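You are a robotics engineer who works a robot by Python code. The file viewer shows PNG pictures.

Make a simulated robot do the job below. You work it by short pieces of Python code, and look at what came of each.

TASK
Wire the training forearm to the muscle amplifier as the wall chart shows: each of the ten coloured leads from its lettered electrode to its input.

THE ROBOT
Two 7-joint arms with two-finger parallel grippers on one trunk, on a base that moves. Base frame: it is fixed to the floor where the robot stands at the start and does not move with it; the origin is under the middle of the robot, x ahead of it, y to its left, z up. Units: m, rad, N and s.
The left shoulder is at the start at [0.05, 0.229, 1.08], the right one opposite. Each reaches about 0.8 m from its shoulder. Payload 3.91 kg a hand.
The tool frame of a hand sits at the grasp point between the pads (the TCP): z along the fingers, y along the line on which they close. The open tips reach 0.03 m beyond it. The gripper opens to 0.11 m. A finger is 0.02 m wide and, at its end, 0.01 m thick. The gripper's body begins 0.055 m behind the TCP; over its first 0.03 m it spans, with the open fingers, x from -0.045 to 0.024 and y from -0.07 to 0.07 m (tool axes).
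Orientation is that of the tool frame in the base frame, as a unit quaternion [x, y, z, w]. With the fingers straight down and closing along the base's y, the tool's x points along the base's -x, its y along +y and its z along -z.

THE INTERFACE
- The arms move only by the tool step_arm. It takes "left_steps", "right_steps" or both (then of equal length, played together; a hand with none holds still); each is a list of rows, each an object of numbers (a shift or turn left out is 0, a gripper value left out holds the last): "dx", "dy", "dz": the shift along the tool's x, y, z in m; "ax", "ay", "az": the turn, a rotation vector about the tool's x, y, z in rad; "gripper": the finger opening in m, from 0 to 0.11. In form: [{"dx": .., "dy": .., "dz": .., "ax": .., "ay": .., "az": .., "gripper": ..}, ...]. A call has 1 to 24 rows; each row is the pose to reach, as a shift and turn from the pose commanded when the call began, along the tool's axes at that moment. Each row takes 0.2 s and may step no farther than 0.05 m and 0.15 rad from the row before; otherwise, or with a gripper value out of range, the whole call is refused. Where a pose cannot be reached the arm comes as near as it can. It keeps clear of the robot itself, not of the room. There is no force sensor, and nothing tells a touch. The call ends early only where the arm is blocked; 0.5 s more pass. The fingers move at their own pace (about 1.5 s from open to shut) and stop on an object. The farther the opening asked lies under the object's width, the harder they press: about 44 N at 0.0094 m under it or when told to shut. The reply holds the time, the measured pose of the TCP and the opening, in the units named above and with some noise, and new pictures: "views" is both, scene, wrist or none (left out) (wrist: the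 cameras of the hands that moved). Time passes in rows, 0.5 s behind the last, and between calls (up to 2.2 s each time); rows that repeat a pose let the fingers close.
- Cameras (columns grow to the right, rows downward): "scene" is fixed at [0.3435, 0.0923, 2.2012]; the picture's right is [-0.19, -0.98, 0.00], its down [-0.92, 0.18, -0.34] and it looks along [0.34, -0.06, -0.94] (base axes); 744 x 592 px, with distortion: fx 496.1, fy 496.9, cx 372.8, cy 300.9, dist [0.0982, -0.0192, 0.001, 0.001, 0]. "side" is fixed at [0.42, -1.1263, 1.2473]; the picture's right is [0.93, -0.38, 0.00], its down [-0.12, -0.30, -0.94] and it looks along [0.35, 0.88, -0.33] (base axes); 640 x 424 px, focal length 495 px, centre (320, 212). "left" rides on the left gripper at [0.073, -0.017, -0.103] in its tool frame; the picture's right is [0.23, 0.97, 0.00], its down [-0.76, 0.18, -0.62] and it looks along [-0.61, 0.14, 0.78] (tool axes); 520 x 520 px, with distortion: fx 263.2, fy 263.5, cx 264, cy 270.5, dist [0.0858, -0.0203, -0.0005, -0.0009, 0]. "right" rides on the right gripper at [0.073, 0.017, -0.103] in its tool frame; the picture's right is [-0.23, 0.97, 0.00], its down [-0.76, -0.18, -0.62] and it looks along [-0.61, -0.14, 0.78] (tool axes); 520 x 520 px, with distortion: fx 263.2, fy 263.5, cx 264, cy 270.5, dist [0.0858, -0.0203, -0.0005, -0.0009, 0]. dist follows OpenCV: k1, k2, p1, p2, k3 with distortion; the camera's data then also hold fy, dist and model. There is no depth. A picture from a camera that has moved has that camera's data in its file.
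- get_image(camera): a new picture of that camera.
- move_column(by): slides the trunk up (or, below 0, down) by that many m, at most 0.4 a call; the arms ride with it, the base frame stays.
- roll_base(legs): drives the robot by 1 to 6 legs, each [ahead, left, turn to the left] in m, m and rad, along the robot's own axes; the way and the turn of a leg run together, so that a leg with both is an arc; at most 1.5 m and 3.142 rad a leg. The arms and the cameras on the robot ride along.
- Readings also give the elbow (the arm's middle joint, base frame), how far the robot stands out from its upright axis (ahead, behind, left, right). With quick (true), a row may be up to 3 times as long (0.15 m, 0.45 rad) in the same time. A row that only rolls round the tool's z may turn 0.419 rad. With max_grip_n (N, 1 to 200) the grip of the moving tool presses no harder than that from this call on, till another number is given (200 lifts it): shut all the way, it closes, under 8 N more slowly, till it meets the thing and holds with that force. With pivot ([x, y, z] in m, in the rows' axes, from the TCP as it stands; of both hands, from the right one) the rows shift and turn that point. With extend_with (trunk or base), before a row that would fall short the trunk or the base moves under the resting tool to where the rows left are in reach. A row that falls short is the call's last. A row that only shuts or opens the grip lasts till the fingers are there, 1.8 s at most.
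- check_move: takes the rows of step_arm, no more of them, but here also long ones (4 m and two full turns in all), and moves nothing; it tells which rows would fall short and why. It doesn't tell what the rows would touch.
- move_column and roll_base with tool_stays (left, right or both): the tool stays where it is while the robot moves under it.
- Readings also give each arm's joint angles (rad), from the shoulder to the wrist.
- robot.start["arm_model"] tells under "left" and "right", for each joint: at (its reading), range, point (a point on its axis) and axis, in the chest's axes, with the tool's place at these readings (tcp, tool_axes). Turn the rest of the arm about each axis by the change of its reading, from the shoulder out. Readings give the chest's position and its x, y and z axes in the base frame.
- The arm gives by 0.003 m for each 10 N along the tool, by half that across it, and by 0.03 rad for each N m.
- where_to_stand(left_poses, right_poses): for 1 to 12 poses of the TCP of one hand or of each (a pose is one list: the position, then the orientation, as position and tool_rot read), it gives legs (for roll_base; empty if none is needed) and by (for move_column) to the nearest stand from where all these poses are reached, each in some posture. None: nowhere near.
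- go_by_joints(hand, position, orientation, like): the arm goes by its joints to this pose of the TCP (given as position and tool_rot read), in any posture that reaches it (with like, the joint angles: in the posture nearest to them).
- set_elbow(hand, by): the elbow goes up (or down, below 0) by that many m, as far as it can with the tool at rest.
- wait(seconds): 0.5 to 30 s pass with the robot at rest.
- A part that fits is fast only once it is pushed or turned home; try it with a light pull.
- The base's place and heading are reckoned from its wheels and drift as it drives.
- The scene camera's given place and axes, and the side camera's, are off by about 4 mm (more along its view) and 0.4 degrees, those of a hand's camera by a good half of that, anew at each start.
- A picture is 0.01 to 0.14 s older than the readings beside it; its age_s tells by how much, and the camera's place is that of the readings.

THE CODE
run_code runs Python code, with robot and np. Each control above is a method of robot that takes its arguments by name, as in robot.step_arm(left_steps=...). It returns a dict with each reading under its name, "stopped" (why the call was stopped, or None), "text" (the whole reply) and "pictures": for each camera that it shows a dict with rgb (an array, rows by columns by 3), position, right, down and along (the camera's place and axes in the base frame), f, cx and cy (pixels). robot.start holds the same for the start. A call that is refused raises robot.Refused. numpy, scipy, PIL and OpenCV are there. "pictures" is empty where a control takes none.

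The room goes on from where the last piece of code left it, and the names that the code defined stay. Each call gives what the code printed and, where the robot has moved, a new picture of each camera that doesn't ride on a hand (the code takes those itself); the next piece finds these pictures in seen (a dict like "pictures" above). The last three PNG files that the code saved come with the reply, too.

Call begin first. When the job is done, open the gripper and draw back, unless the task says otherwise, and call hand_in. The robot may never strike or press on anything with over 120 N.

Request:
begin()

```text
The code runs in /workdir/runs/start0.
time_s: 0.0
left_position: [0.3754, 0.3271, 1.0336]
left_tool_rot: [0.0, 1.0, 0.0, 0.0]
left_width: 0.11
left_joint angles: [-0.312, 2.136, 0.508, 1.974, 2.117, -1.484, 0.611]
left_elbow: [0.1186, 0.4862, 1.2409]
right_position: [0.4106, -0.0682, 1.0348]
right_tool_rot: [-0.001, 1.0, 0.0, 0.0]
right_width: 0.11
right_joint angles: [1.595, 0.393, -1.127, 1.754, -1.459, 2.011, -1.751]
right_elbow: [0.3437, -0.3318, 1.0944]
trunk travel left (down, up): [-0.3, 0.203]
robot x, y, heading: [-0.0032, -0.0035, 0.001]
stands out: [0.456, 0.295, 0.56, 0.397]
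chest position: [0.0006, -0.0004, 1.0801]
chest axes: [[1.0, 0.0, 0.0], [0.0, 1.0, 0.0], [0.0, 0.0, 1.0]]
at 0 s; pictures: scene, side
```

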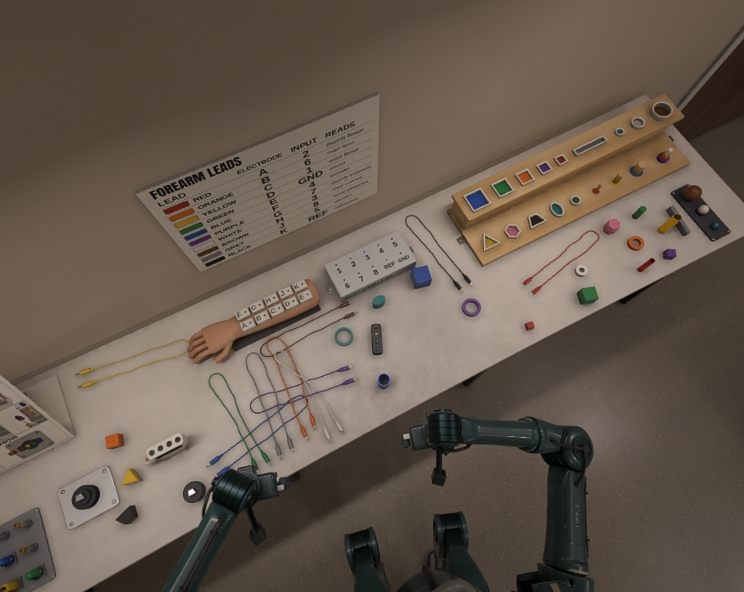

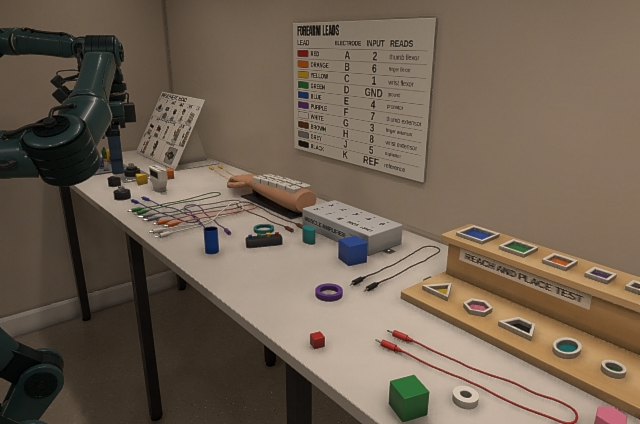

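```python
import numpy as np, cv2, json, time
from PIL import Image
S=robot.start
for k,v in S.items():
    if k not in('pictures','text'): print(k,v)
for k,p in S['pictures'].items():
    print(k,{a:b for a,b in p.items() if a!='rgb'})
def crop(rgb,x0,y0,x1,y1,s,name):
    im=Image.fromarray(rgb).crop((x0,y0,x1,y1)); im=im.resize((int(im.width*s),int(im.height*s)),Image.LANCZOS); im.save(name)
crop(S['pictures']['side']['rgb'],280,10,450,190,5,'a.png')
crop(S['pictures']['scene']['rgb'],60,200,500,500,3,'b.png')
```

```text
stopped None
time_s 0.0
left_position [0.3754, 0.3271, 1.0336]
left_tool_rot [0.0, 1.0, 0.0, 0.0]
left_width 0.11
left_joint angles [-0.312, 2.136, 0.508, 1.974, 2.117, -1.484, 0.611]
left_elbow [0.1186, 0.4862, 1.2409]
right_position [0.4106, -0.0682, 1.0348]
right_tool_rot [-0.001, 1.0, 0.0, 0.0]
right_width 0.11
right_joint angles [1.595, 0.393, -1.127, 1.754, -1.459, 2.011, -1.751]
right_elbow [0.3437, -0.3318, 1.0944]
trunk travel left (down, up) [-0.3, 0.203]
robot x, y, heading [-0.0032, -0.0035, 0.001]
stands out [0.456, 0.295, 0.56, 0.397]
chest position [0.0006, -0.0004, 1.0801]
chest axes [[1.0, 0.0, 0.0], [0.0, 1.0, 0.0], [0.0, 0.0, 1.0]]
arm_model {'left': {'at': [-0.31189, 2.13593, 0.50719, 1.97397, 2.11639, -1.48318, 0.61017], 'range': [[-1.15192, 2.96706], [-0.40143, 2.56563], [-2.56563, 2.56563], [0.03491, 2.51327], [-2.86234, 2.86234], [-2.00713, 2.00713], [-3.00197, 3.00197]], 'point': [[0.05, 0.1646, 0.0], [0.05, 0.229, 0.0], [0.0653, 0.3075, 0.0474], [0.1201, 0.4856, 0.1605], [0.209, 0.4443, 0.1624], [0.3756, 0.3279, 0.1445], [0.3756, 0.3279, 0.0895]], 'axis': [[0.0, -1.0, 0.0], [0.9518, 0.0, -0.3069], [-0.1644, -0.8445, -0.5097], [0.2358, 0.4681, -0.8516], [-0.8166, 0.5706, 0.0876], [-0.5728, -0.8197, 0.0001], [0.0001, 0.0001,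 1.0]], 'slides': [False, False, False, False, False, False, False], 'tcp': [0.3756, 0.3279, -0.0455], 'tool_axes': [[-1.0, -0.0003, 0.0001], [-0.0003, 1.0, -0.0001], [-0.0001, -0.0001, -1.0]]}, 'right': {'at': [1.59471, 0.39322, -1.12818, 1.7544, -1.4584, 2.00975, -1.75022], 'range': [[-1.15192, 2.96706], [-0.40143, 2.56563], [-2.56563, 2.56563], [0.03491, 2.51327], [-2.86234, 2.86234], [-2.00713, 2.00713], [-3.00197, 3.00197]], 'point': [[0.05, -0.1646, 0.0], [0.05, -0.229, 0.0], [0.1359, -0.2646, 0.0021], [0.343, -0.3311, 0.0156], [0.3779, -0.2501, 0.0584], [0.4109, -0.0684, 0.1451], [0.4109, -0.0684, 0.0901]], 'axis': [[0.0, -1.0, 0.0], [0.024, 0.0, -0.9997], [0.9234, -0.3832, 0.0221], [-0.1857, -0.3956, 0.8995], [0.1617, 0.8906, 0.4251], [-0.9839, 0.1786, 0.0001], [-0.0001, 0.0001, -1.0]], 'slides': [False, False, False, False, False, False, False], 'tcp': [0.4108, -0.0684, -0.0449], 'tool_axes': [[-1.0, 0.0, 0.0001], [0.0, 1.0, 0.0001], [-0.0001, 0.0001, -1.0]]}}
scene {'position': array([0.3435, 0.0923, 2.2012]), 'right': array([-0.1877, -0.9822,  0.    ]), 'down': array([-0.9223,  0.1763, -0.3439]), 'along': array([ 0.3378, -0.0646, -0.939 ]), 'f': 496.1, 'cx': 372.8, 'cy': 300.9, 'fy': 496.9, 'dist': array([ 0.0982, -0.0192,  0.001 ,  0.001 ,  0.    ]), 'model': 'radial', 'age_s': 0.13}
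right {'position': array([ 0.3391, -0.051 ,  1.1365]), 'right': array([2.260e-01, 9.741e-01, 7.000e-04]), 'down': array([ 0.7624, -0.1773,  0.6223]), 'along': array([ 0.6064, -0.1401, -0.7827]), 'f': 263.2, 'cx': 264.0, 'cy': 270.5, 'fy': 263.5, 'dist': array([ 0.0858, -0.0203, -0.0005, -0.0009,  0.    ]), 'model': 'radial', 'age_s': 0.121}
left {'position': array([0.3043, 0.3096, 1.1381]), 'right': array([-0.2269,  0.9739,  0.0014]), 'down': array([0.7623, 0.1767, 0.6226]), 'along': array([ 0.6062,  0.1424, -0.7825]), 'f': 263.2, 'cx': 264.0, 'cy': 270.5, 'fy': 263.5, 'dist': array([ 0.0858, -0.0203, -0.0005, -0.0009,  0.    ]), 'model': 'radial', 'age_s': 0.138}
side {'position': array([ 0.42  , -1.1263,  1.2473]), 'right': array([ 0.9269, -0.3752,  0.    ]), 'down': array([-0.1233, -0.3047, -0.9444]), 'along': array([ 0.3543,  0.8754, -0.3287]), 'f': 495.0, 'cx': 320.0, 'cy': 212.0, 'age_s': 0.112}
at 0 s; pictures: a.png, b.png
```

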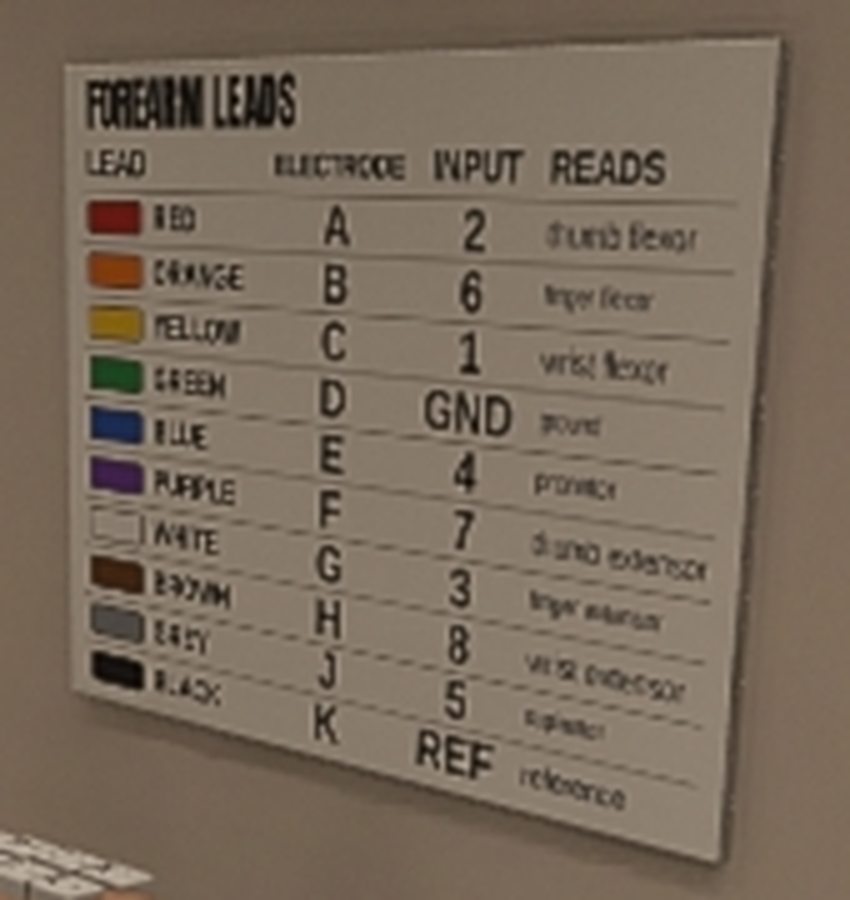

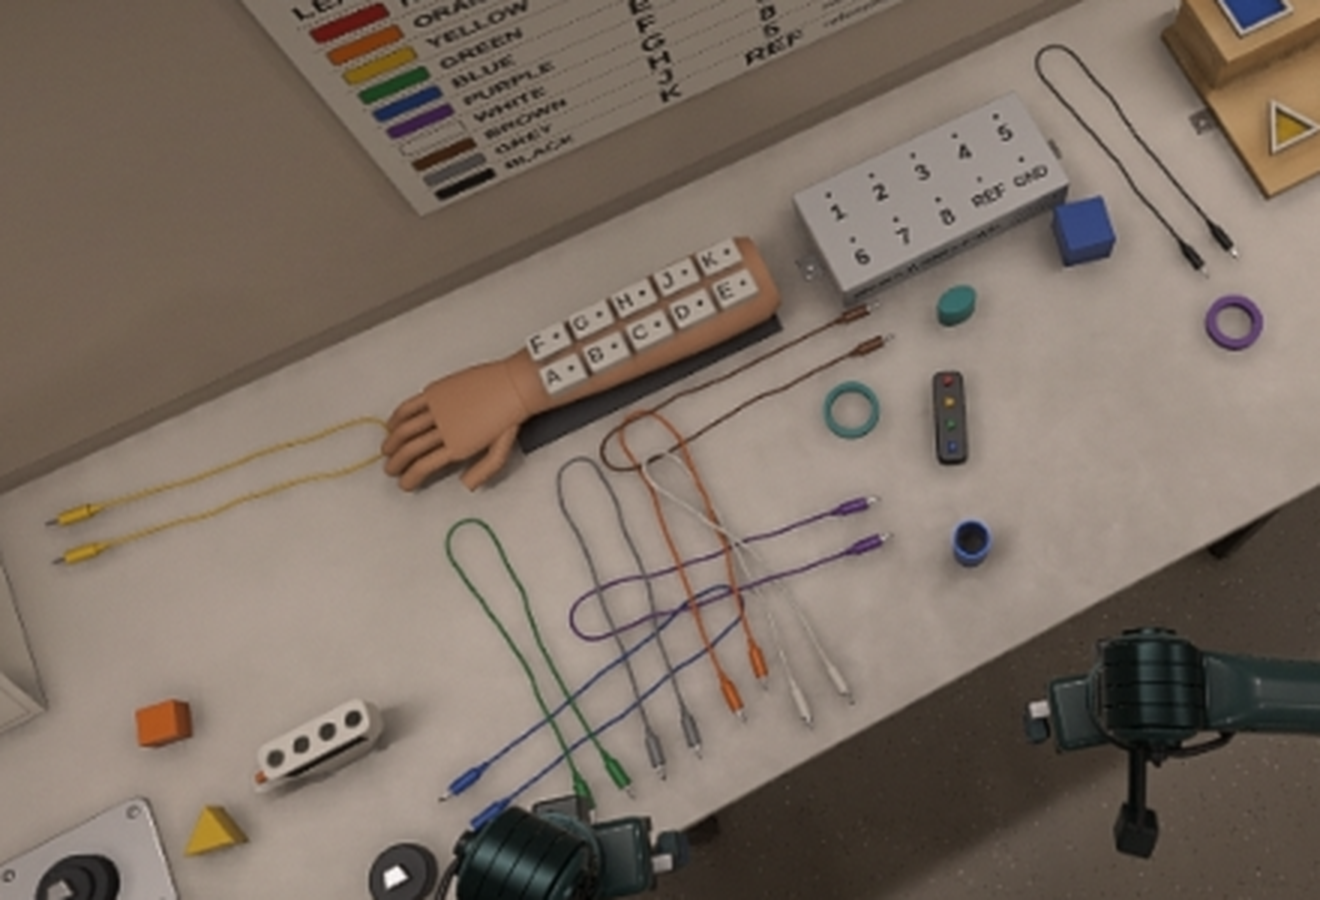

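```python
from scipy.spatial.transform import Rotation as Rot
from scipy.optimize import least_squares
np.set_printoptions(precision=4,suppress=True,linewidth=150)
def Kd(p):
    K=np.array([[p['f'],0,p['cx']],[0,p.get('fy',p['f']),p['cy']],[0,0,1.]]); d=np.array(p.get('dist',np.zeros(5)),float); return K,d
def Rc(p): 
    M=np.stack([p['right'],p['down'],p['along']],1); u,_,vt=np.linalg.svd(M); return u@vt
def ray(p,uv):
    K,d=Kd(p); n=cv2.undistortPointsIter(np.array(uv,float).reshape(-1,1,2),K,d,None,None,(3,50,1e-9)).reshape(-1,2)
    v=np.c_[n,np.ones(len(n))]@Rc(p).T; v/=np.linalg.norm(v,axis=1)[:,None]
    return v[0] if np.ndim(uv)==1 else v
def proj(p,X):
    K,d=Kd(p); Xc=(np.array(X,float).reshape(-1,3)-p['position'])@Rc(p)
    x=Xc[:,0]/Xc[:,2]; y=Xc[:,1]/Xc[:,2]; r2=x*x+y*y; f=1+d[0]*r2+d[1]*r2*r2+d[4]*r2**3
    xd=x*f+2*d[2]*x*y+d[3]*(r2+2*x*x); yd=y*f+d[2]*(r2+2*y*y)+2*d[3]*x*y
    uv=np.c_[K[0,0]*xd+K[0,2],K[1,1]*yd+K[1,2]]
    return uv[0] if np.ndim(X)==1 else uv
def onz(p,uv,z):
    v=ray(p,uv); t=(z-p['position'][2])/v[...,2]; return p['position']+v*np.array(t)[...,None]
def tri(obs):
    A=np.zeros((3,3));b=np.zeros(3)
    for p,uv in obs:
        v=ray(p,uv);M=np.eye(3)-np.outer(v,v);A+=M;b+=M@p['position']
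    X=np.linalg.solve(A,b); return X,[np.round(proj(p,X)-uv,1) for p,uv in obs]
P=S['pictures']
print('red cube',tri([(P['scene'],(529.5,325)),(P['side'],(317,335))]))
print('ring',tri([(P['scene'],(471,307)),(P['side'],(328,289))]))
print('red plug',tri([(P['scene'],(537,290)),(P['side'],(388,345))]))
print('black plug',tri([(P['scene'],(457,285)),(P['side'],(357,283))]))
print('amp corner',tri([(P['scene'],(416,260)),(P['side'],(369,238))]))
Image.fromarray(np.hstack([P['left']['rgb'],P['right']['rgb']])).resize((1560,780),Image.LANCZOS).save('a.png')
crop(P['side']['rgb'],100,140,460,310,4,'b.png')
```

```text
red cube (array([ 0.6915, -0.4497,  0.7726]), [array([0. , 1.1]), array([ 1.7, -0.7])])
ring (array([ 0.7787, -0.2954,  0.7676]), [array([-0. ,  1.6]), array([ 2.2, -0.9])])
red plug (array([ 0.7975, -0.5082,  0.7629]), [array([-0.1,  1.2]), array([ 2. , -0.9])])
black plug (array([ 0.8582, -0.2733,  0.7564]), [array([-0.2,  2.3]), array([ 3.1, -1.4])])
amp corner (array([ 0.9454, -0.1575,  0.8038]), [array([-0.3,  2.4]), array([ 2.8, -1.3])])
at 0 s; pictures: a.png, b.png
```

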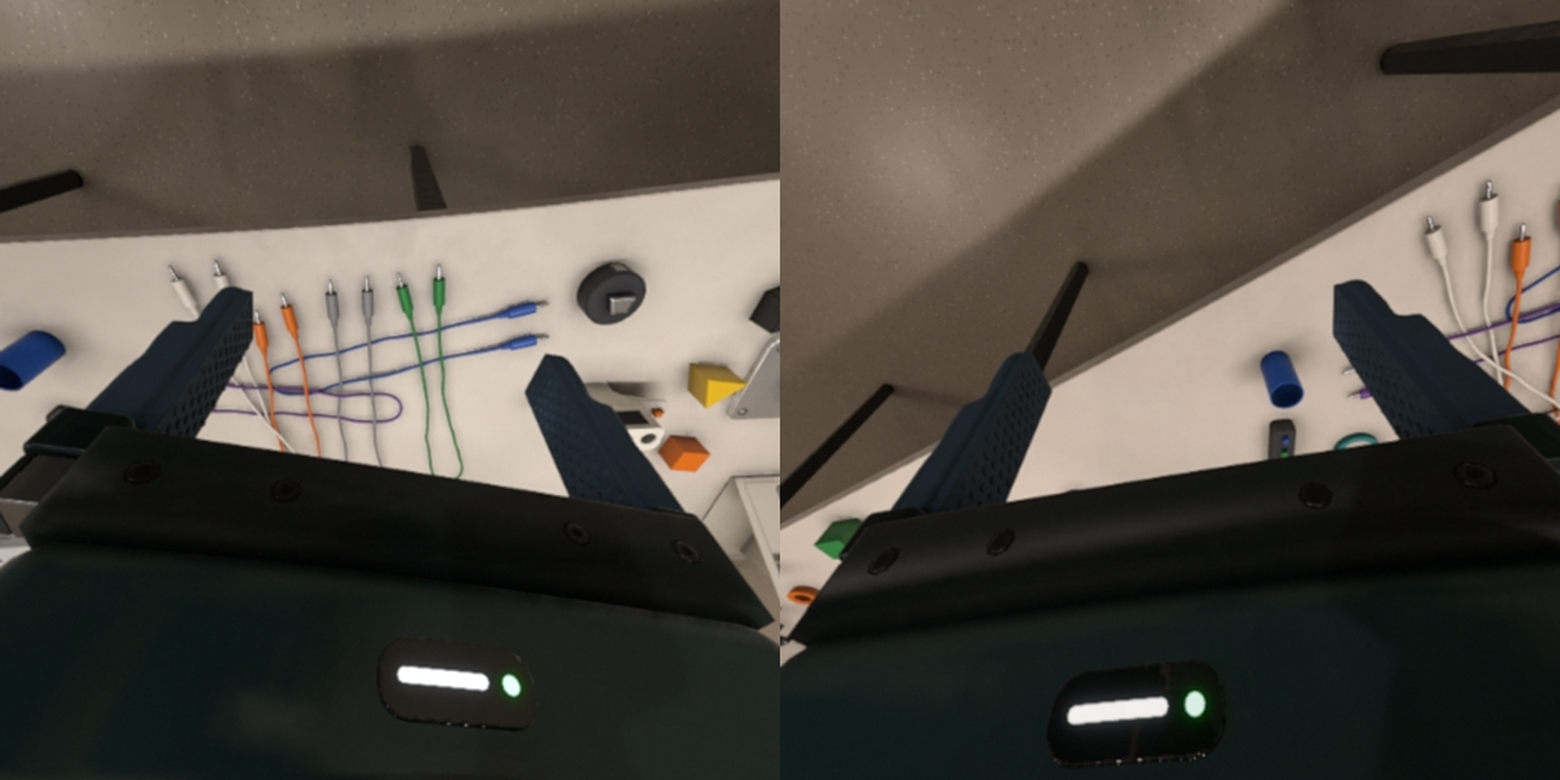

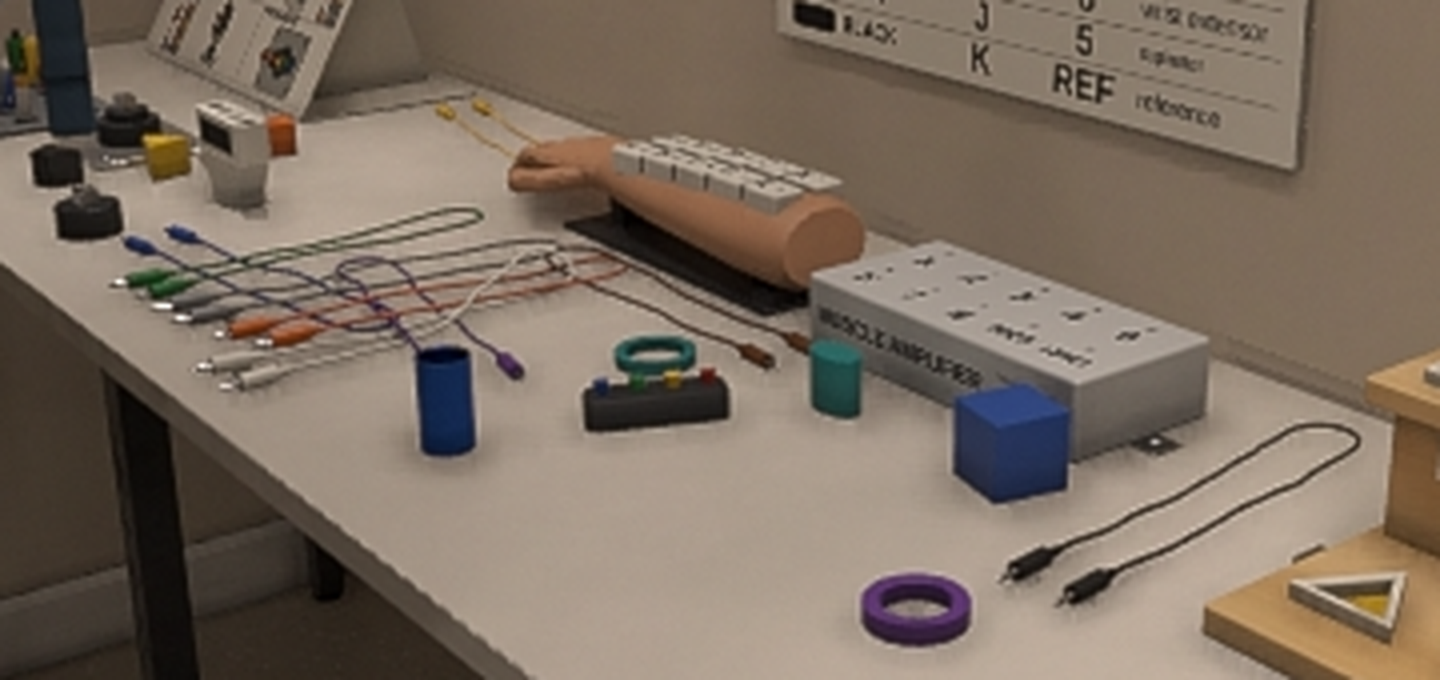

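```python
ZT=0.755
ps=P['scene']
e=onz(ps,[(100,582),(300,473),(480,373),(700,253)],ZT); print(e)
d=e[-1]-e[0]; print(np.degrees(np.arctan2(d[1],d[0])))
w=onz(ps,[(60,364),(300,256),(440,195)],ZT); print(w); d=w[-1]-w[0]; print(np.degrees(np.arctan2(d[1],d[0])))
print('holes', onz(ps,[(336.3,264.7),(392,238.7),(344,280),(400.3,253.3)],0.805))
print('elec', onz(ps,[(245.3,312),(302,284),(250.3,323),(308,294.5)],0.825))
def ortho(p,z,x0,x1,y0,y1,res,name=None,grid=0.1,th=0.0,org=(0,0)):
    # picture up = +x', left=+y'  in frame turned by th
    W=int((y1-y0)/res);H=int((x1-x0)/res)
    yy,xx=np.meshgrid(y1-(np.arange(W)+.5)*res,x1-(np.arange(H)+.5)*res)
    c,s=np.cos(th),np.sin(th)
    X=np.c_[(c*xx-s*yy).ravel()+org[0],(s*xx+c*yy).ravel()+org[1],np.full(xx.size,z)]
    uv=proj(p,X).astype(np.float32)
    bad=((X-p['position'])@p['along'])/np.linalg.norm(X-p['position'],axis=1)<0.5
    uv[bad]=-10
    im=cv2.remap(p['rgb'],uv[:,0].reshape(H,W),uv[:,1].reshape(H,W),cv2.INTER_CUBIC)
    if grid:
        o=im.copy()
        for x in np.arange(np.ceil(x0/grid),x1/grid)*grid:
            r=int((x1-x)/res); cv2.line(o,(0,r),(W,r),(0,255,255),1); cv2.putText(im,'%.2f'%x,(2,r-2),0,0.45,(255,255,0),1)
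        for y in np.arange(np.ceil(y0/grid),y1/grid)*grid:
            r=int((y1-y)/res); cv2.line(o,(r,0),(r,H),(0,255,255),1); cv2.putText(im,'%.2f'%y,(r+2,12),0,0.45,(255,255,0),1)
        im=cv2.addWeighted(im,.8,o,.2,0)
    if name: Image.fromarray(im).save(name)
    return im
_=ortho(ps,ZT,0.1,1.3,-0.9,1.1,0.00125,'a.png')
```

```text
[[ 0.2658  0.7941  0.755 ]
 [ 0.4119  0.2812  0.755 ]
 [ 0.5845 -0.2732  0.755 ]
 [ 0.8292 -1.0312  0.755 ]]
-72.84478870173037
[[ 0.8438  0.9122  0.755 ]
 [ 1.0578  0.1932  0.755 ]
 [ 1.1917 -0.2986  0.755 ]]
-73.96981169953712
holes [[ 0.9832  0.0844  0.805 ]
 [ 1.0382 -0.1018  0.805 ]
 [ 0.9287  0.0697  0.805 ]
 [ 0.984  -0.117   0.805 ]]
elec [[0.8746 0.369  0.825 ]
 [0.931  0.1953 0.825 ]
 [0.8384 0.3583 0.825 ]
 [0.8945 0.1825 0.825 ]]
at 0 s; pictures: a.png
```

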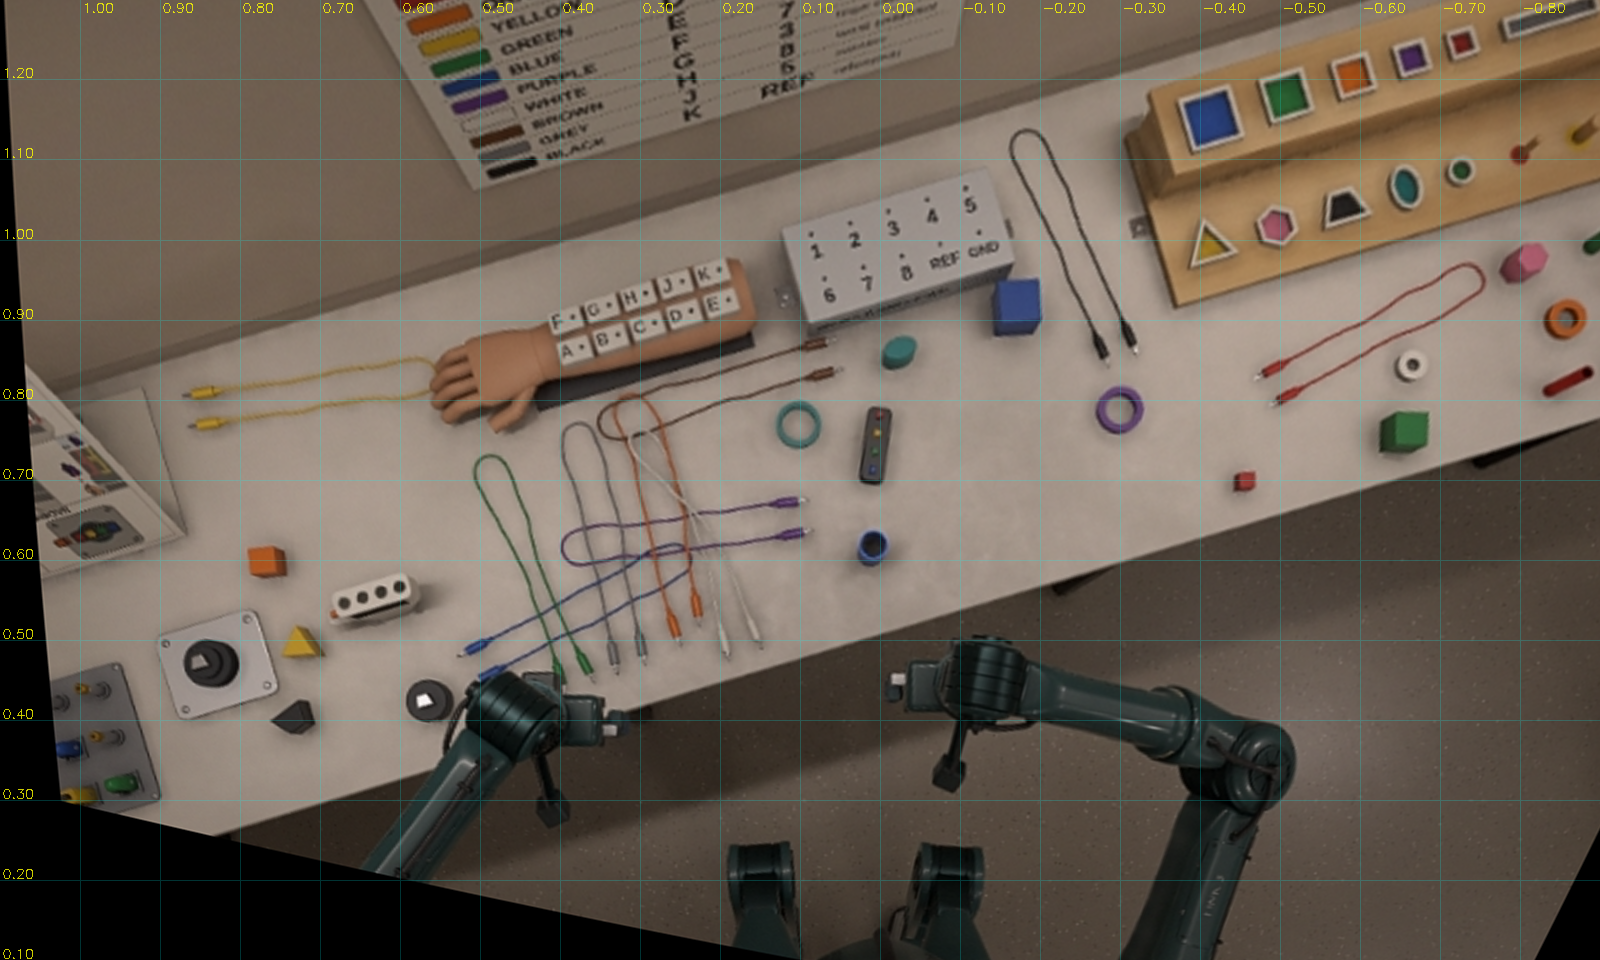

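```python
TH=np.radians(17.0)
def T2B(a,l,z=None):
    c,s=np.cos(TH),np.sin(TH); 
    return np.array([c*a-s*l,s*a+c*l]+([] if z is None else [z]))
def B2T(X):
    X=np.array(X,float);c,s=np.cos(TH),np.sin(TH); Y=X.copy(); Y[...,0]=c*X[...,0]+s*X[...,1]; Y[...,1]=-s*X[...,0]+c*X[...,1]; return Y
print('legs side',B2T(onz(P['side'],[(156,418),(85,318),(271,365),(182,287)],0)))
print('legs L',B2T(onz(P['left'],[(416/1.5,148/1.5),(80/1.5,178/1.5)],0)))
print('legs R',B2T(onz(P['right'],[((1385-780)/1.5,62/1.5),((1082-780)/1.5,265/1.5),((888-780)/1.5,388/1.5)],0)))
print('knee',tri([(P['scene'],(450,530)),(P['side'],(30,378))]))
crop(P['scene']['rgb'],250,380,650,592,3.5,'a.png')
crop(P['side']['rgb'],0,0,320,424,2.5,'b.png')
_=ortho(ps,ZT,0.4,1.15,-0.95,0.85,0.001,'c.png',th=TH)
```

```text
legs side [[ 0.5067  0.2448  0.    ]
 [ 0.4992  1.0974  0.    ]
 [ 0.9846  0.2411 -0.    ]
 [ 0.9894  1.1013  0.    ]]
legs L [[ 0.5087  0.2481  0.    ]
 [ 0.5302 -0.5681  0.    ]]
legs R [[ 0.5157  0.2412  0.    ]
 [ 0.5183 -0.5753  0.    ]
 [ 0.5314 -1.4133  0.    ]]
knee (array([ 0.185 , -0.1065,  0.5845]), [array([0.2, 0.5]), array([ 0.7, -0.1])])
at 0 s; pictures: a.png, b.png, c.png
```

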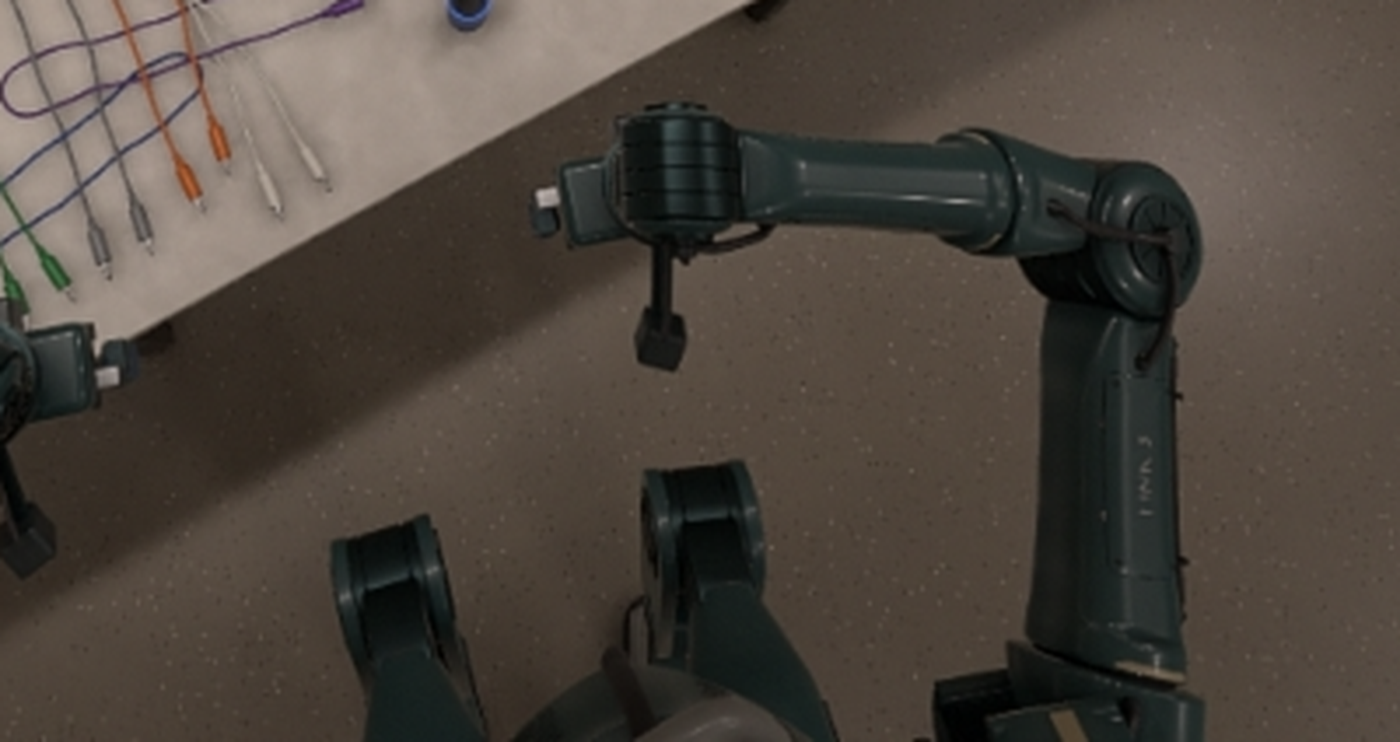

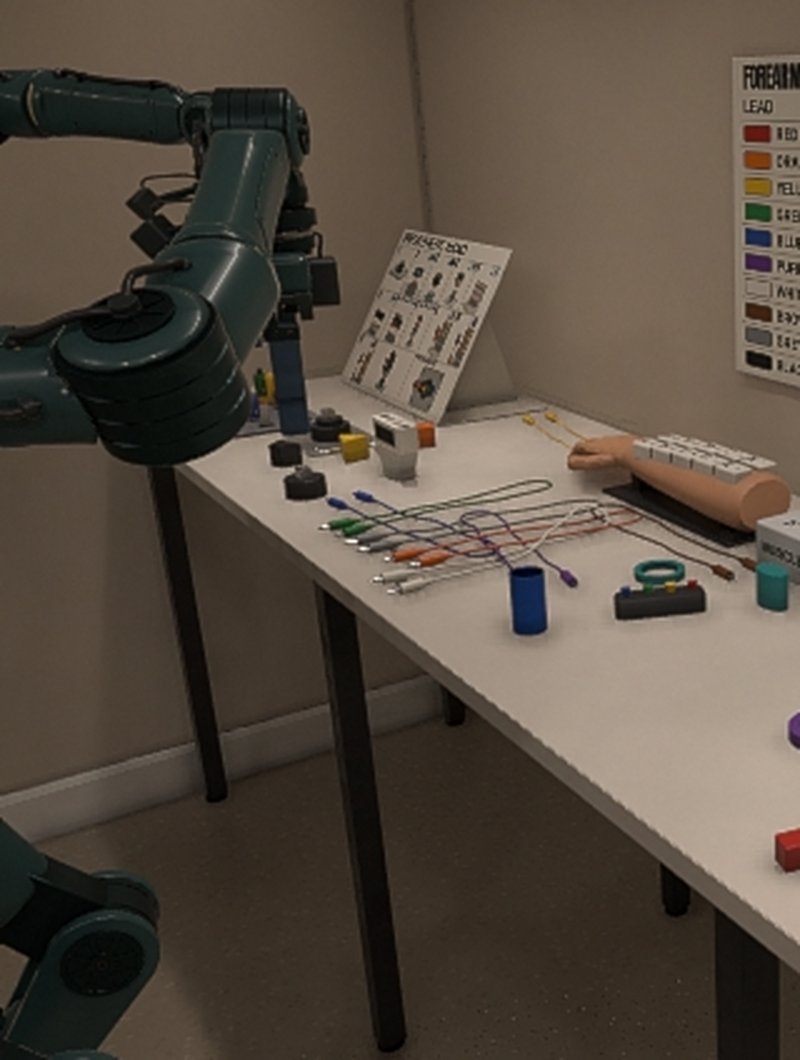

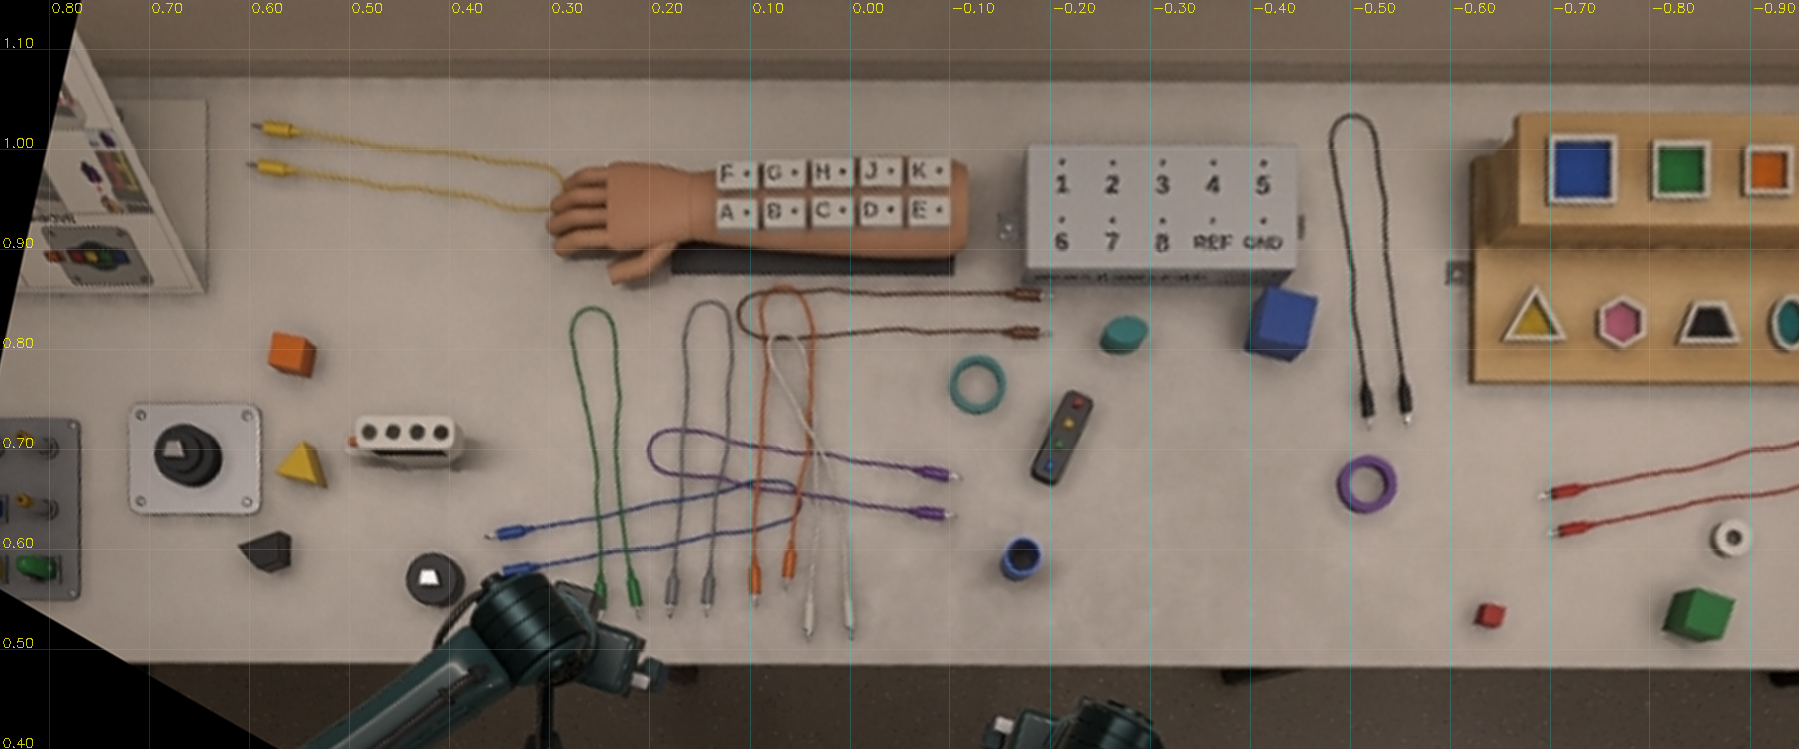

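```python
AM=S['arm_model']
def rv(v): return Rot.from_rotvec(v).as_matrix()
def rod(ax,t):
    Kx=np.array([[0,-ax[2],ax[1]],[ax[2],0,-ax[0]],[-ax[1],ax[0],0]]); return np.eye(3)+np.sin(t)*Kx+(1-np.cos(t))*Kx@Kx
MD={}
for h in('left','right'):
    m=AM[h]; ax=np.array(m['axis']); ax/=np.linalg.norm(ax,axis=1)[:,None]
    Rt=np.array(m['tool_axes']).T; u,_,vt=np.linalg.svd(Rt)
    MD[h]=dict(at=np.array(m['at']),rng=np.array(m['range']),pt=np.array(m['point']),ax=ax,tcp=np.array(m['tcp']),R=u@vt)
def fk(h,q,full=False):
    m=MD[h]; R=np.eye(3); t=np.zeros(3); pts=[];axs=[]
    for i in range(7):
        pts.append(R@m['pt'][i]+t); axs.append(R@m['ax'][i])
        Ri=rod(m['ax'][i],q[i]-m['at'][i]); ti=m['pt'][i]-Ri@m['pt'][i]
        t=R@ti+t; R=R@Ri
    p=R@m['tcp']+t; Rt=R@m['R']
    return (p,Rt,np.array(pts),np.array(axs)) if full else (p,Rt)
def ik(h,p,R,q0,it=60,mar=0.08):
    m=MD[h]; q=np.array(q0,float); lo=m['rng'][:,0]+mar; hi=m['rng'][:,1]-mar
    for k in range(it):
        pp,RR,pts,axs=fk(h,q,True)
        e=np.r_[p-pp,0.3*Rot.from_matrix(R@RR.T).as_rotvec()]
        if np.linalg.norm(e)<1e-4: return q,True
        J=np.vstack([np.cross(axs,pp-pts).T,0.3*axs.T])
        act=np.ones(7)
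        for _ in range(3):
            Ja=J*act; dq=Ja.T@np.linalg.solve(Ja@Ja.T+1e-4*np.eye(6),e)
            bad=((q<=lo+1e-6)&(dq<0))|((q>=hi-1e-6)&(dq>0))
            if not bad.any(): break
            act[bad]=0
        n=np.abs(dq).max()
        if n>0.4: dq*=0.4/n
        q=np.clip(q+dq,lo,hi)
    return q,False
def iks(h,p,R,n=20,mar=0.08,seed=0):
    rs=np.random.RandomState(seed); m=MD[h]; out=[]
    for k in range(n):
        q,ok=ik(h,p,R,rs.uniform(m['rng'][:,0],m['rng'][:,1]),mar=mar)
        if ok: out.append(q)
    return out
def margin(h,q): m=MD[h]; return np.minimum(q-m['rng'][:,0],m['rng'][:,1]-q).min()
for h in MD:
    p,R,pts,axs=fk(h,np.zeros(7),True); print(h,p,'\n',R,'\n',pts,'\n',axs)
t=time.time(); r=robot.check_move(left_steps=[{'dz':-0.05}]); print(time.time()-t, r)
```

```text
left [ 0.05    0.2291 -0.8   ] 
 [[-1.     -0.     -0.    ]
 [-0.      1.     -0.0001]
 [ 0.     -0.0001 -1.    ]] 
 [[ 0.05    0.1646  0.    ]
 [ 0.05    0.229   0.    ]
 [ 0.05    0.229  -0.093 ]
 [ 0.07    0.2291 -0.31  ]
 [ 0.05    0.2291 -0.406 ]
 [ 0.05    0.2291 -0.61  ]
 [ 0.05    0.2291 -0.665 ]] 
 [[ 0.     -1.      0.    ]
 [ 1.      0.     -0.    ]
 [-0.     -0.      1.    ]
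 [ 0.0001 -1.     -0.    ]
 [ 0.0001  0.      1.    ]
 [-0.     -1.      0.    ]
 [ 0.      0.0001  1.    ]]
right [ 0.05  -0.229 -0.8  ] 
 [[-1.     -0.0002  0.    ]
 [-0.0002  1.     -0.0001]
 [-0.     -0.0001 -1.    ]] 
 [[ 0.05   -0.1646  0.    ]
 [ 0.05   -0.229   0.    ]
 [ 0.05   -0.229  -0.093 ]
 [ 0.07   -0.229  -0.31  ]
 [ 0.05   -0.2289 -0.406 ]
 [ 0.05   -0.2289 -0.61  ]
 [ 0.0501 -0.2289 -0.665 ]] 
 [[ 0.     -1.      0.    ]
 [-1.      0.     -0.0001]
 [ 0.     -0.     -1.    ]
 [ 0.0001 -1.      0.    ]
 [ 0.     -0.0001 -1.    ]
 [ 0.0001 -1.      0.0001]
 [ 0.     -0.0001 -1.    ]]
0.08002638816833496 {'stopped': None, 'text': 'every row is in reach', 'every row is in reach': '', 'pictures': {}}
at 0 s; pictures: scene, side
```

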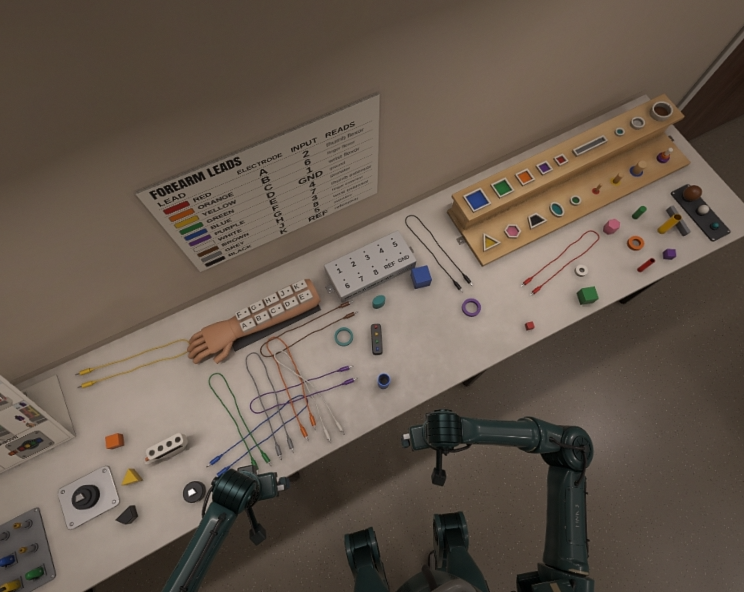

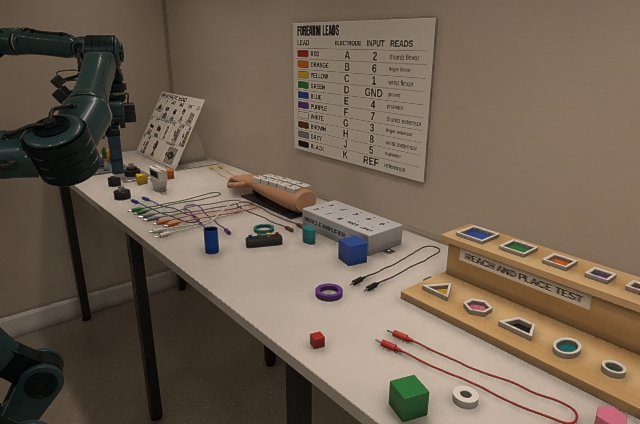

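```python
def Rz(t): return rod(np.array([0,0,1.]),t)
def Ry(t): return rod(np.array([0,1.,0]),t)
def Rx(t): return rod(np.array([1.,0,0]),t)
R0=np.diag([-1.,1,-1])
D=np.radians
def Rtool(pitch,yaw=0,roll=0):
    "pitch>0: fingers lean ahead (to the wall), camera on the robot side; yaw about z (deg)"
    return Rz(D(yaw))@Ry(-D(pitch))@R0@Rz(D(roll))
print(Rtool(40))
def best(h,tip,R,base,zc,n=10):
    p=np.array(tip)-0.025*R[:,2]-np.array([base[0],base[1],zc])
    qs=iks(h,p,R,n=n)
    if not qs: return None
    q=max(qs,key=lambda q:margin(h,q)); _,_,pts,_=fk(h,q,True)
    return np.round(q,2),round(margin(h,q),2),np.round(pts[3]+[base[0],base[1],zc],2)
for base,zc in[((0.27,-0.13),1.27),((0.27,-0.13),1.18),((0.27,0.0),1.27)]:
    print(base,zc)
    for nm,h,tip,R in[('F','left',(0.945,0.10,0.86),Rtool(40)),('K','left',(0.945,-0.09,0.86),Rtool(40)),('5','right',(0.965,-0.4,0.83),Rtool(40)),('1','right',(0.965,-0.2,0.83),Rtool(40)),
       ('white','left',(0.535,0.04,0.76),Rtool(-50)),('white','right',(0.535,0.0,0.76),Rtool(-50)),('green','left',(0.56,0.25,0.76),Rtool(-50)),('green','right',(0.56,0.21,0.76),Rtool(-50)),
       ('purple','left',(0.67,-0.08,0.76),Rtool(-50,90)),('purple','right',(0.64,-0.08,0.76),Rtool(-50,90)),('brown','left',(0.85,-0.17,0.76),Rtool(-50,90)),('brown','right',(0.82,-0.17,0.76),Rtool(-50,90)),
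       ('blue','left',(0.62,0.34,0.76),Rtool(-50,-100)),('blue','right',(0.58,0.33,0.76),Rtool(-50,-100)),('black','right',(0.75,-0.55,0.76),Rtool(-50))]:
        print('  ',nm,h,best(h,tip,R,base,zc))
```

```text
[[-0.766   0.      0.6428]
 [ 0.      1.      0.    ]
 [-0.6428  0.     -0.766 ]]
(0.27, -0.13) 1.27
   F left (array([ 1.27,  0.5 , -1.92,  1.07, -2.35,  0.56, -1.95]), np.float64(0.51), array([0.59, 0.23, 1.18]))
   K left (array([ 0.76, -0.12, -0.59,  0.81, -0.08, -0.93,  0.65]), np.float64(0.28), array([0.54, 0.05, 1.06]))
   5 right (array([ 0.69,  0.  ,  0.19,  0.79,  0.  , -0.78, -0.19]), np.float64(0.4), array([ 0.53, -0.36,  1.04]))
   1 right (array([ 1.04, -0.  , -1.44,  0.55, -2.59,  0.67, -2.16]), np.float64(0.28), array([ 0.59, -0.34,  1.11]))
   white left (array([ 0.85,  0.45, -1.67,  1.14,  1.71, -1.6 ,  0.69]), np.float64(0.41), array([0.54, 0.22, 1.08]))
   white right None
   green left (array([ 1.05,  0.65, -2.1 ,  0.87,  1.98, -1.52,  0.14]), np.float64(0.47), array([0.54, 0.27, 1.13]))
   green right None
   purple left (array([ 0.86,  0.6 , -1.75,  1.29, -0.76,  0.49, -1.73]), np.float64(0.82), array([0.52, 0.26, 1.09]))
   purple right None
   brown left None
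   brown right None
   blue left (array([-0.13,  0.26, -0.03,  1.53, -0.63, -1.34, -1.53]), np.float64(0.66), array([0.3 , 0.18, 0.97]))
   blue right None
   black right None
(0.27, -0.13) 1.18
   F left (array([ 0.65, -0.17,  0.24,  1.29, -0.17, -1.21, -0.19]), np.float64(0.23), array([0.52, 0.05, 0.95]))
   K left (array([ 1.23,  0.17, -1.52,  1.07, -2.49,  1.03, -2.  ]), np.float64(0.37), array([0.61, 0.13, 1.08]))
   5 right (array([ 0.71, -0.1 ,  0.32,  1.1 , -0.11, -1.08, -0.27]), np.float64(0.3), array([ 0.54, -0.33,  0.96]))
   1 right (array([ 1.23,  0.17, -1.6 ,  0.94, -2.43,  0.88, -2.04]), np.float64(0.43), array([ 0.61, -0.39,  1.08]))
   white left (array([ 1.35,  0.48, -2.22,  1.49, -0.97,  1.36, -2.39]), np.float64(0.35), array([0.59, 0.23, 1.11]))
   white right None
   green left (array([ 1.35,  0.83, -2.24,  1.26,  2.02, -1.56,  0.29]), np.float64(0.33), array([0.53, 0.32, 1.12]))
   green right None
   purple left (array([ 0.12,  0.17, -0.22,  1.62,  1.04, -1.49,  1.82]), np.float64(0.52), array([0.38, 0.15, 0.88]))
   purple right None
   brown left (array([ 1.18, -0.06, -2.29,  0.3 ,  0.06,  0.98, -1.85]), np.float64(0.26), array([0.6 , 0.06, 1.05]))
   brown right None
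   blue left (array([-0.16,  0.29,  0.03,  1.85, -0.57, -1.55, -1.74]), np.float64(0.46), array([0.29, 0.19, 0.88]))
   blue right None
   black right None
(0.27, 0.0) 1.27
   F left (array([ 1.05,  0.23, -1.46,  0.96, -2.62,  0.83, -2.05]), np.float64(0.24), array([0.59, 0.28, 1.12]))
   K left None
   5 right (array([ 0.92,  0.1 ,  0.92,  0.49, -0.18, -0.71, -0.78]), np.float64(0.45), array([ 0.57, -0.28,  1.09]))
   1 right (array([ 1.17,  0.33, -1.83,  0.8 , -2.3 ,  0.52, -2.08]), np.float64(0.56), array([ 0.59, -0.31,  1.15]))
   white left (array([ 0.75,  0.11, -1.48,  0.92,  1.55, -1.68,  0.81]), np.float64(0.32), array([0.53, 0.24, 1.04]))
   white right (array([ 0.74, -0.02, -1.43,  0.79,  1.5 , -1.7 ,  0.81]), np.float64(0.31), array([ 0.53, -0.2 ,  1.04]))
   green left (array([ 0.91,  0.54, -1.73,  1.04,  1.75, -1.62,  0.48]), np.float64(0.39), array([0.54, 0.37, 1.1 ]))
   green right None
   purple left (array([ 0.79,  0.3 , -1.63,  1.17, -1.2 ,  0.45, -1.3 ]), np.float64(0.7), array([0.53, 0.3 , 1.06]))
   purple right (array([ 0.41, -0.32, -0.8 ,  0.75,  2.63,  1.91,  2.38]), np.float64(0.08), array([ 0.45, -0.12,  1.01]))
   brown left None
   brown right None
   blue left (array([-0.04,  0.27, -0.47,  1.55,  2.53,  1.67,  1.88]), np.float64(0.33), array([0.33, 0.3 , 0.97]))
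   blue right None
   black right None
at 0 s; pictures: none, as the robot has not moved
```

```python
RTB=Rz(TH)   # table->base
st=dict(S); cmd={}
def upd(r):
    for k,v in r.items():
        if k not in('pictures','text'): st[k]=v
    if r.get('stopped'): print('STOPPED:',r['stopped'])
    return r
def pose(h,r=None):
    r=r or st
    return RTB.T@np.array(r[h+'_position']), RTB.T@Rot.from_quat(r[h+'_tool_rot']).as_matrix()
def sync(hs=('left','right')):
    for h in hs: cmd[h]=pose(h)
def basepose():
    x,y,t=st['robot x, y, heading']; v=B2T([x,y]); return np.array([v[0],v[1],t-TH])
def chest():
    return RTB.T@np.array(st['chest position']), RTB.T@np.array(st['chest axes']).T
def toT(p):
    q=dict(p)
    for k in('position','right','down','along'): q[k]=RTB.T@np.array(p[k])
    return q
def drive(a,l,yaw=0,**kw):
    b=basepose(); d=Rz(-b[2])[:2,:2]@(np.array([a,l])-b[:2])
    r=upd(robot.roll_base(legs=[[float(d[0]),float(d[1]),0.0]]+([[0,0,float(D(yaw)-b[2])]] if abs(D(yaw)-b[2])>0.02 else []),**kw)); sync(); return r
def column(z,**kw):
    r=upd(robot.move_column(by=float(z-st['chest position'][2]),**kw)); sync(); return r
t=time.time(); r=column(1.22); print(time.time()-t); print(r['text'])
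r=upd(robot.roll_base(legs=[[0,0,float(TH-st['robot x, y, heading'][2])]])); print(time.time()-t)
r=drive(0.25,-0.13); print(time.time()-t); print(r['text']); print(basepose(),pose('left'),pose('right'))
r=robot.get_image(camera='left'); print(r.keys(), r['text'])
```

```text
1.1290290355682373
time_s: 2.3
left_position: [0.3749, 0.328, 1.1733]
left_tool_rot: [0.0, 1.0, 0.0, 0.0]
left_width: 0.11
left_joint angles: [-0.309, 2.138, 0.506, 1.972, 2.121, -1.485, 0.609]
left_elbow: [0.1199, 0.4883, 1.3773]
right_position: [0.412, -0.0684, 1.1751]
right_tool_rot: [-0.001, 1.0, 0.0, 0.0]
right_width: 0.11
right_joint angles: [1.597, 0.391, -1.126, 1.752, -1.457, 2.012, -1.751]
right_elbow: [0.3417, -0.3293, 1.2355]
trunk travel left (down, up): [-0.44, 0.063]
robot x, y, heading: [-0.0032, -0.0035, 0.001]
stands out: [0.456, 0.295, 0.56, 0.396]
chest position: [-0.0, 0.0, 1.2175]
chest axes: [[1.0, 0.0, -0.0001], [0.0, 1.0, -0.0001], [0.0001, 0.0001, 1.0]]
2.8683340549468994
4.839004278182983
time_s: 6.1
left_position: [0.5484, 0.3713, 1.1739]
left_tool_rot: [-0.147, 0.989, 0.0, -0.001]
left_width: 0.11
left_joint angles: [-0.309, 2.14, 0.508, 1.972, 2.121, -1.485, 0.609]
left_elbow: [0.2592, 0.4446, 1.3809]
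right_position: [0.6964, 0.0019, 1.1735]
right_tool_rot: [-0.147, 0.989, 0.0, 0.0]
right_width: 0.11
right_joint angles: [1.597, 0.391, -1.126, 1.752, -1.456, 2.012, -1.751]
right_elbow: [0.7106, -0.2692, 1.234]
trunk travel left (down, up): [-0.438, 0.065]
robot x, y, heading: [0.2844, -0.0538, 0.296]
stands out: [0.456, 0.295, 0.559, 0.397]
chest position: [0.2849, -0.0524, 1.2179]
chest axes: [[0.9567, 0.2912, -0.0004], [-0.2912, 0.9567, 0.0002], [0.0004, -0.0001, 1.0]]
[ 0.2562 -0.1346 -0.0007] (array([0.633 , 0.1947, 1.1739]), array([[-1.    ,  0.0016, -0.002 ],
       [ 0.0016,  1.    ,  0.0003],
       [ 0.002 ,  0.0003, -1.    ]])) (array([ 0.6665, -0.2018,  1.1735]), array([[-1.    ,  0.0016,  0.    ],
       [ 0.0016,  1.    ,  0.    ],
       [ 0.    ,  0.    , -1.    ]]))
dict_keys(['stopped', 'text', 'taken', 'pictures']) taken
at 6 s; pictures: scene, side
```

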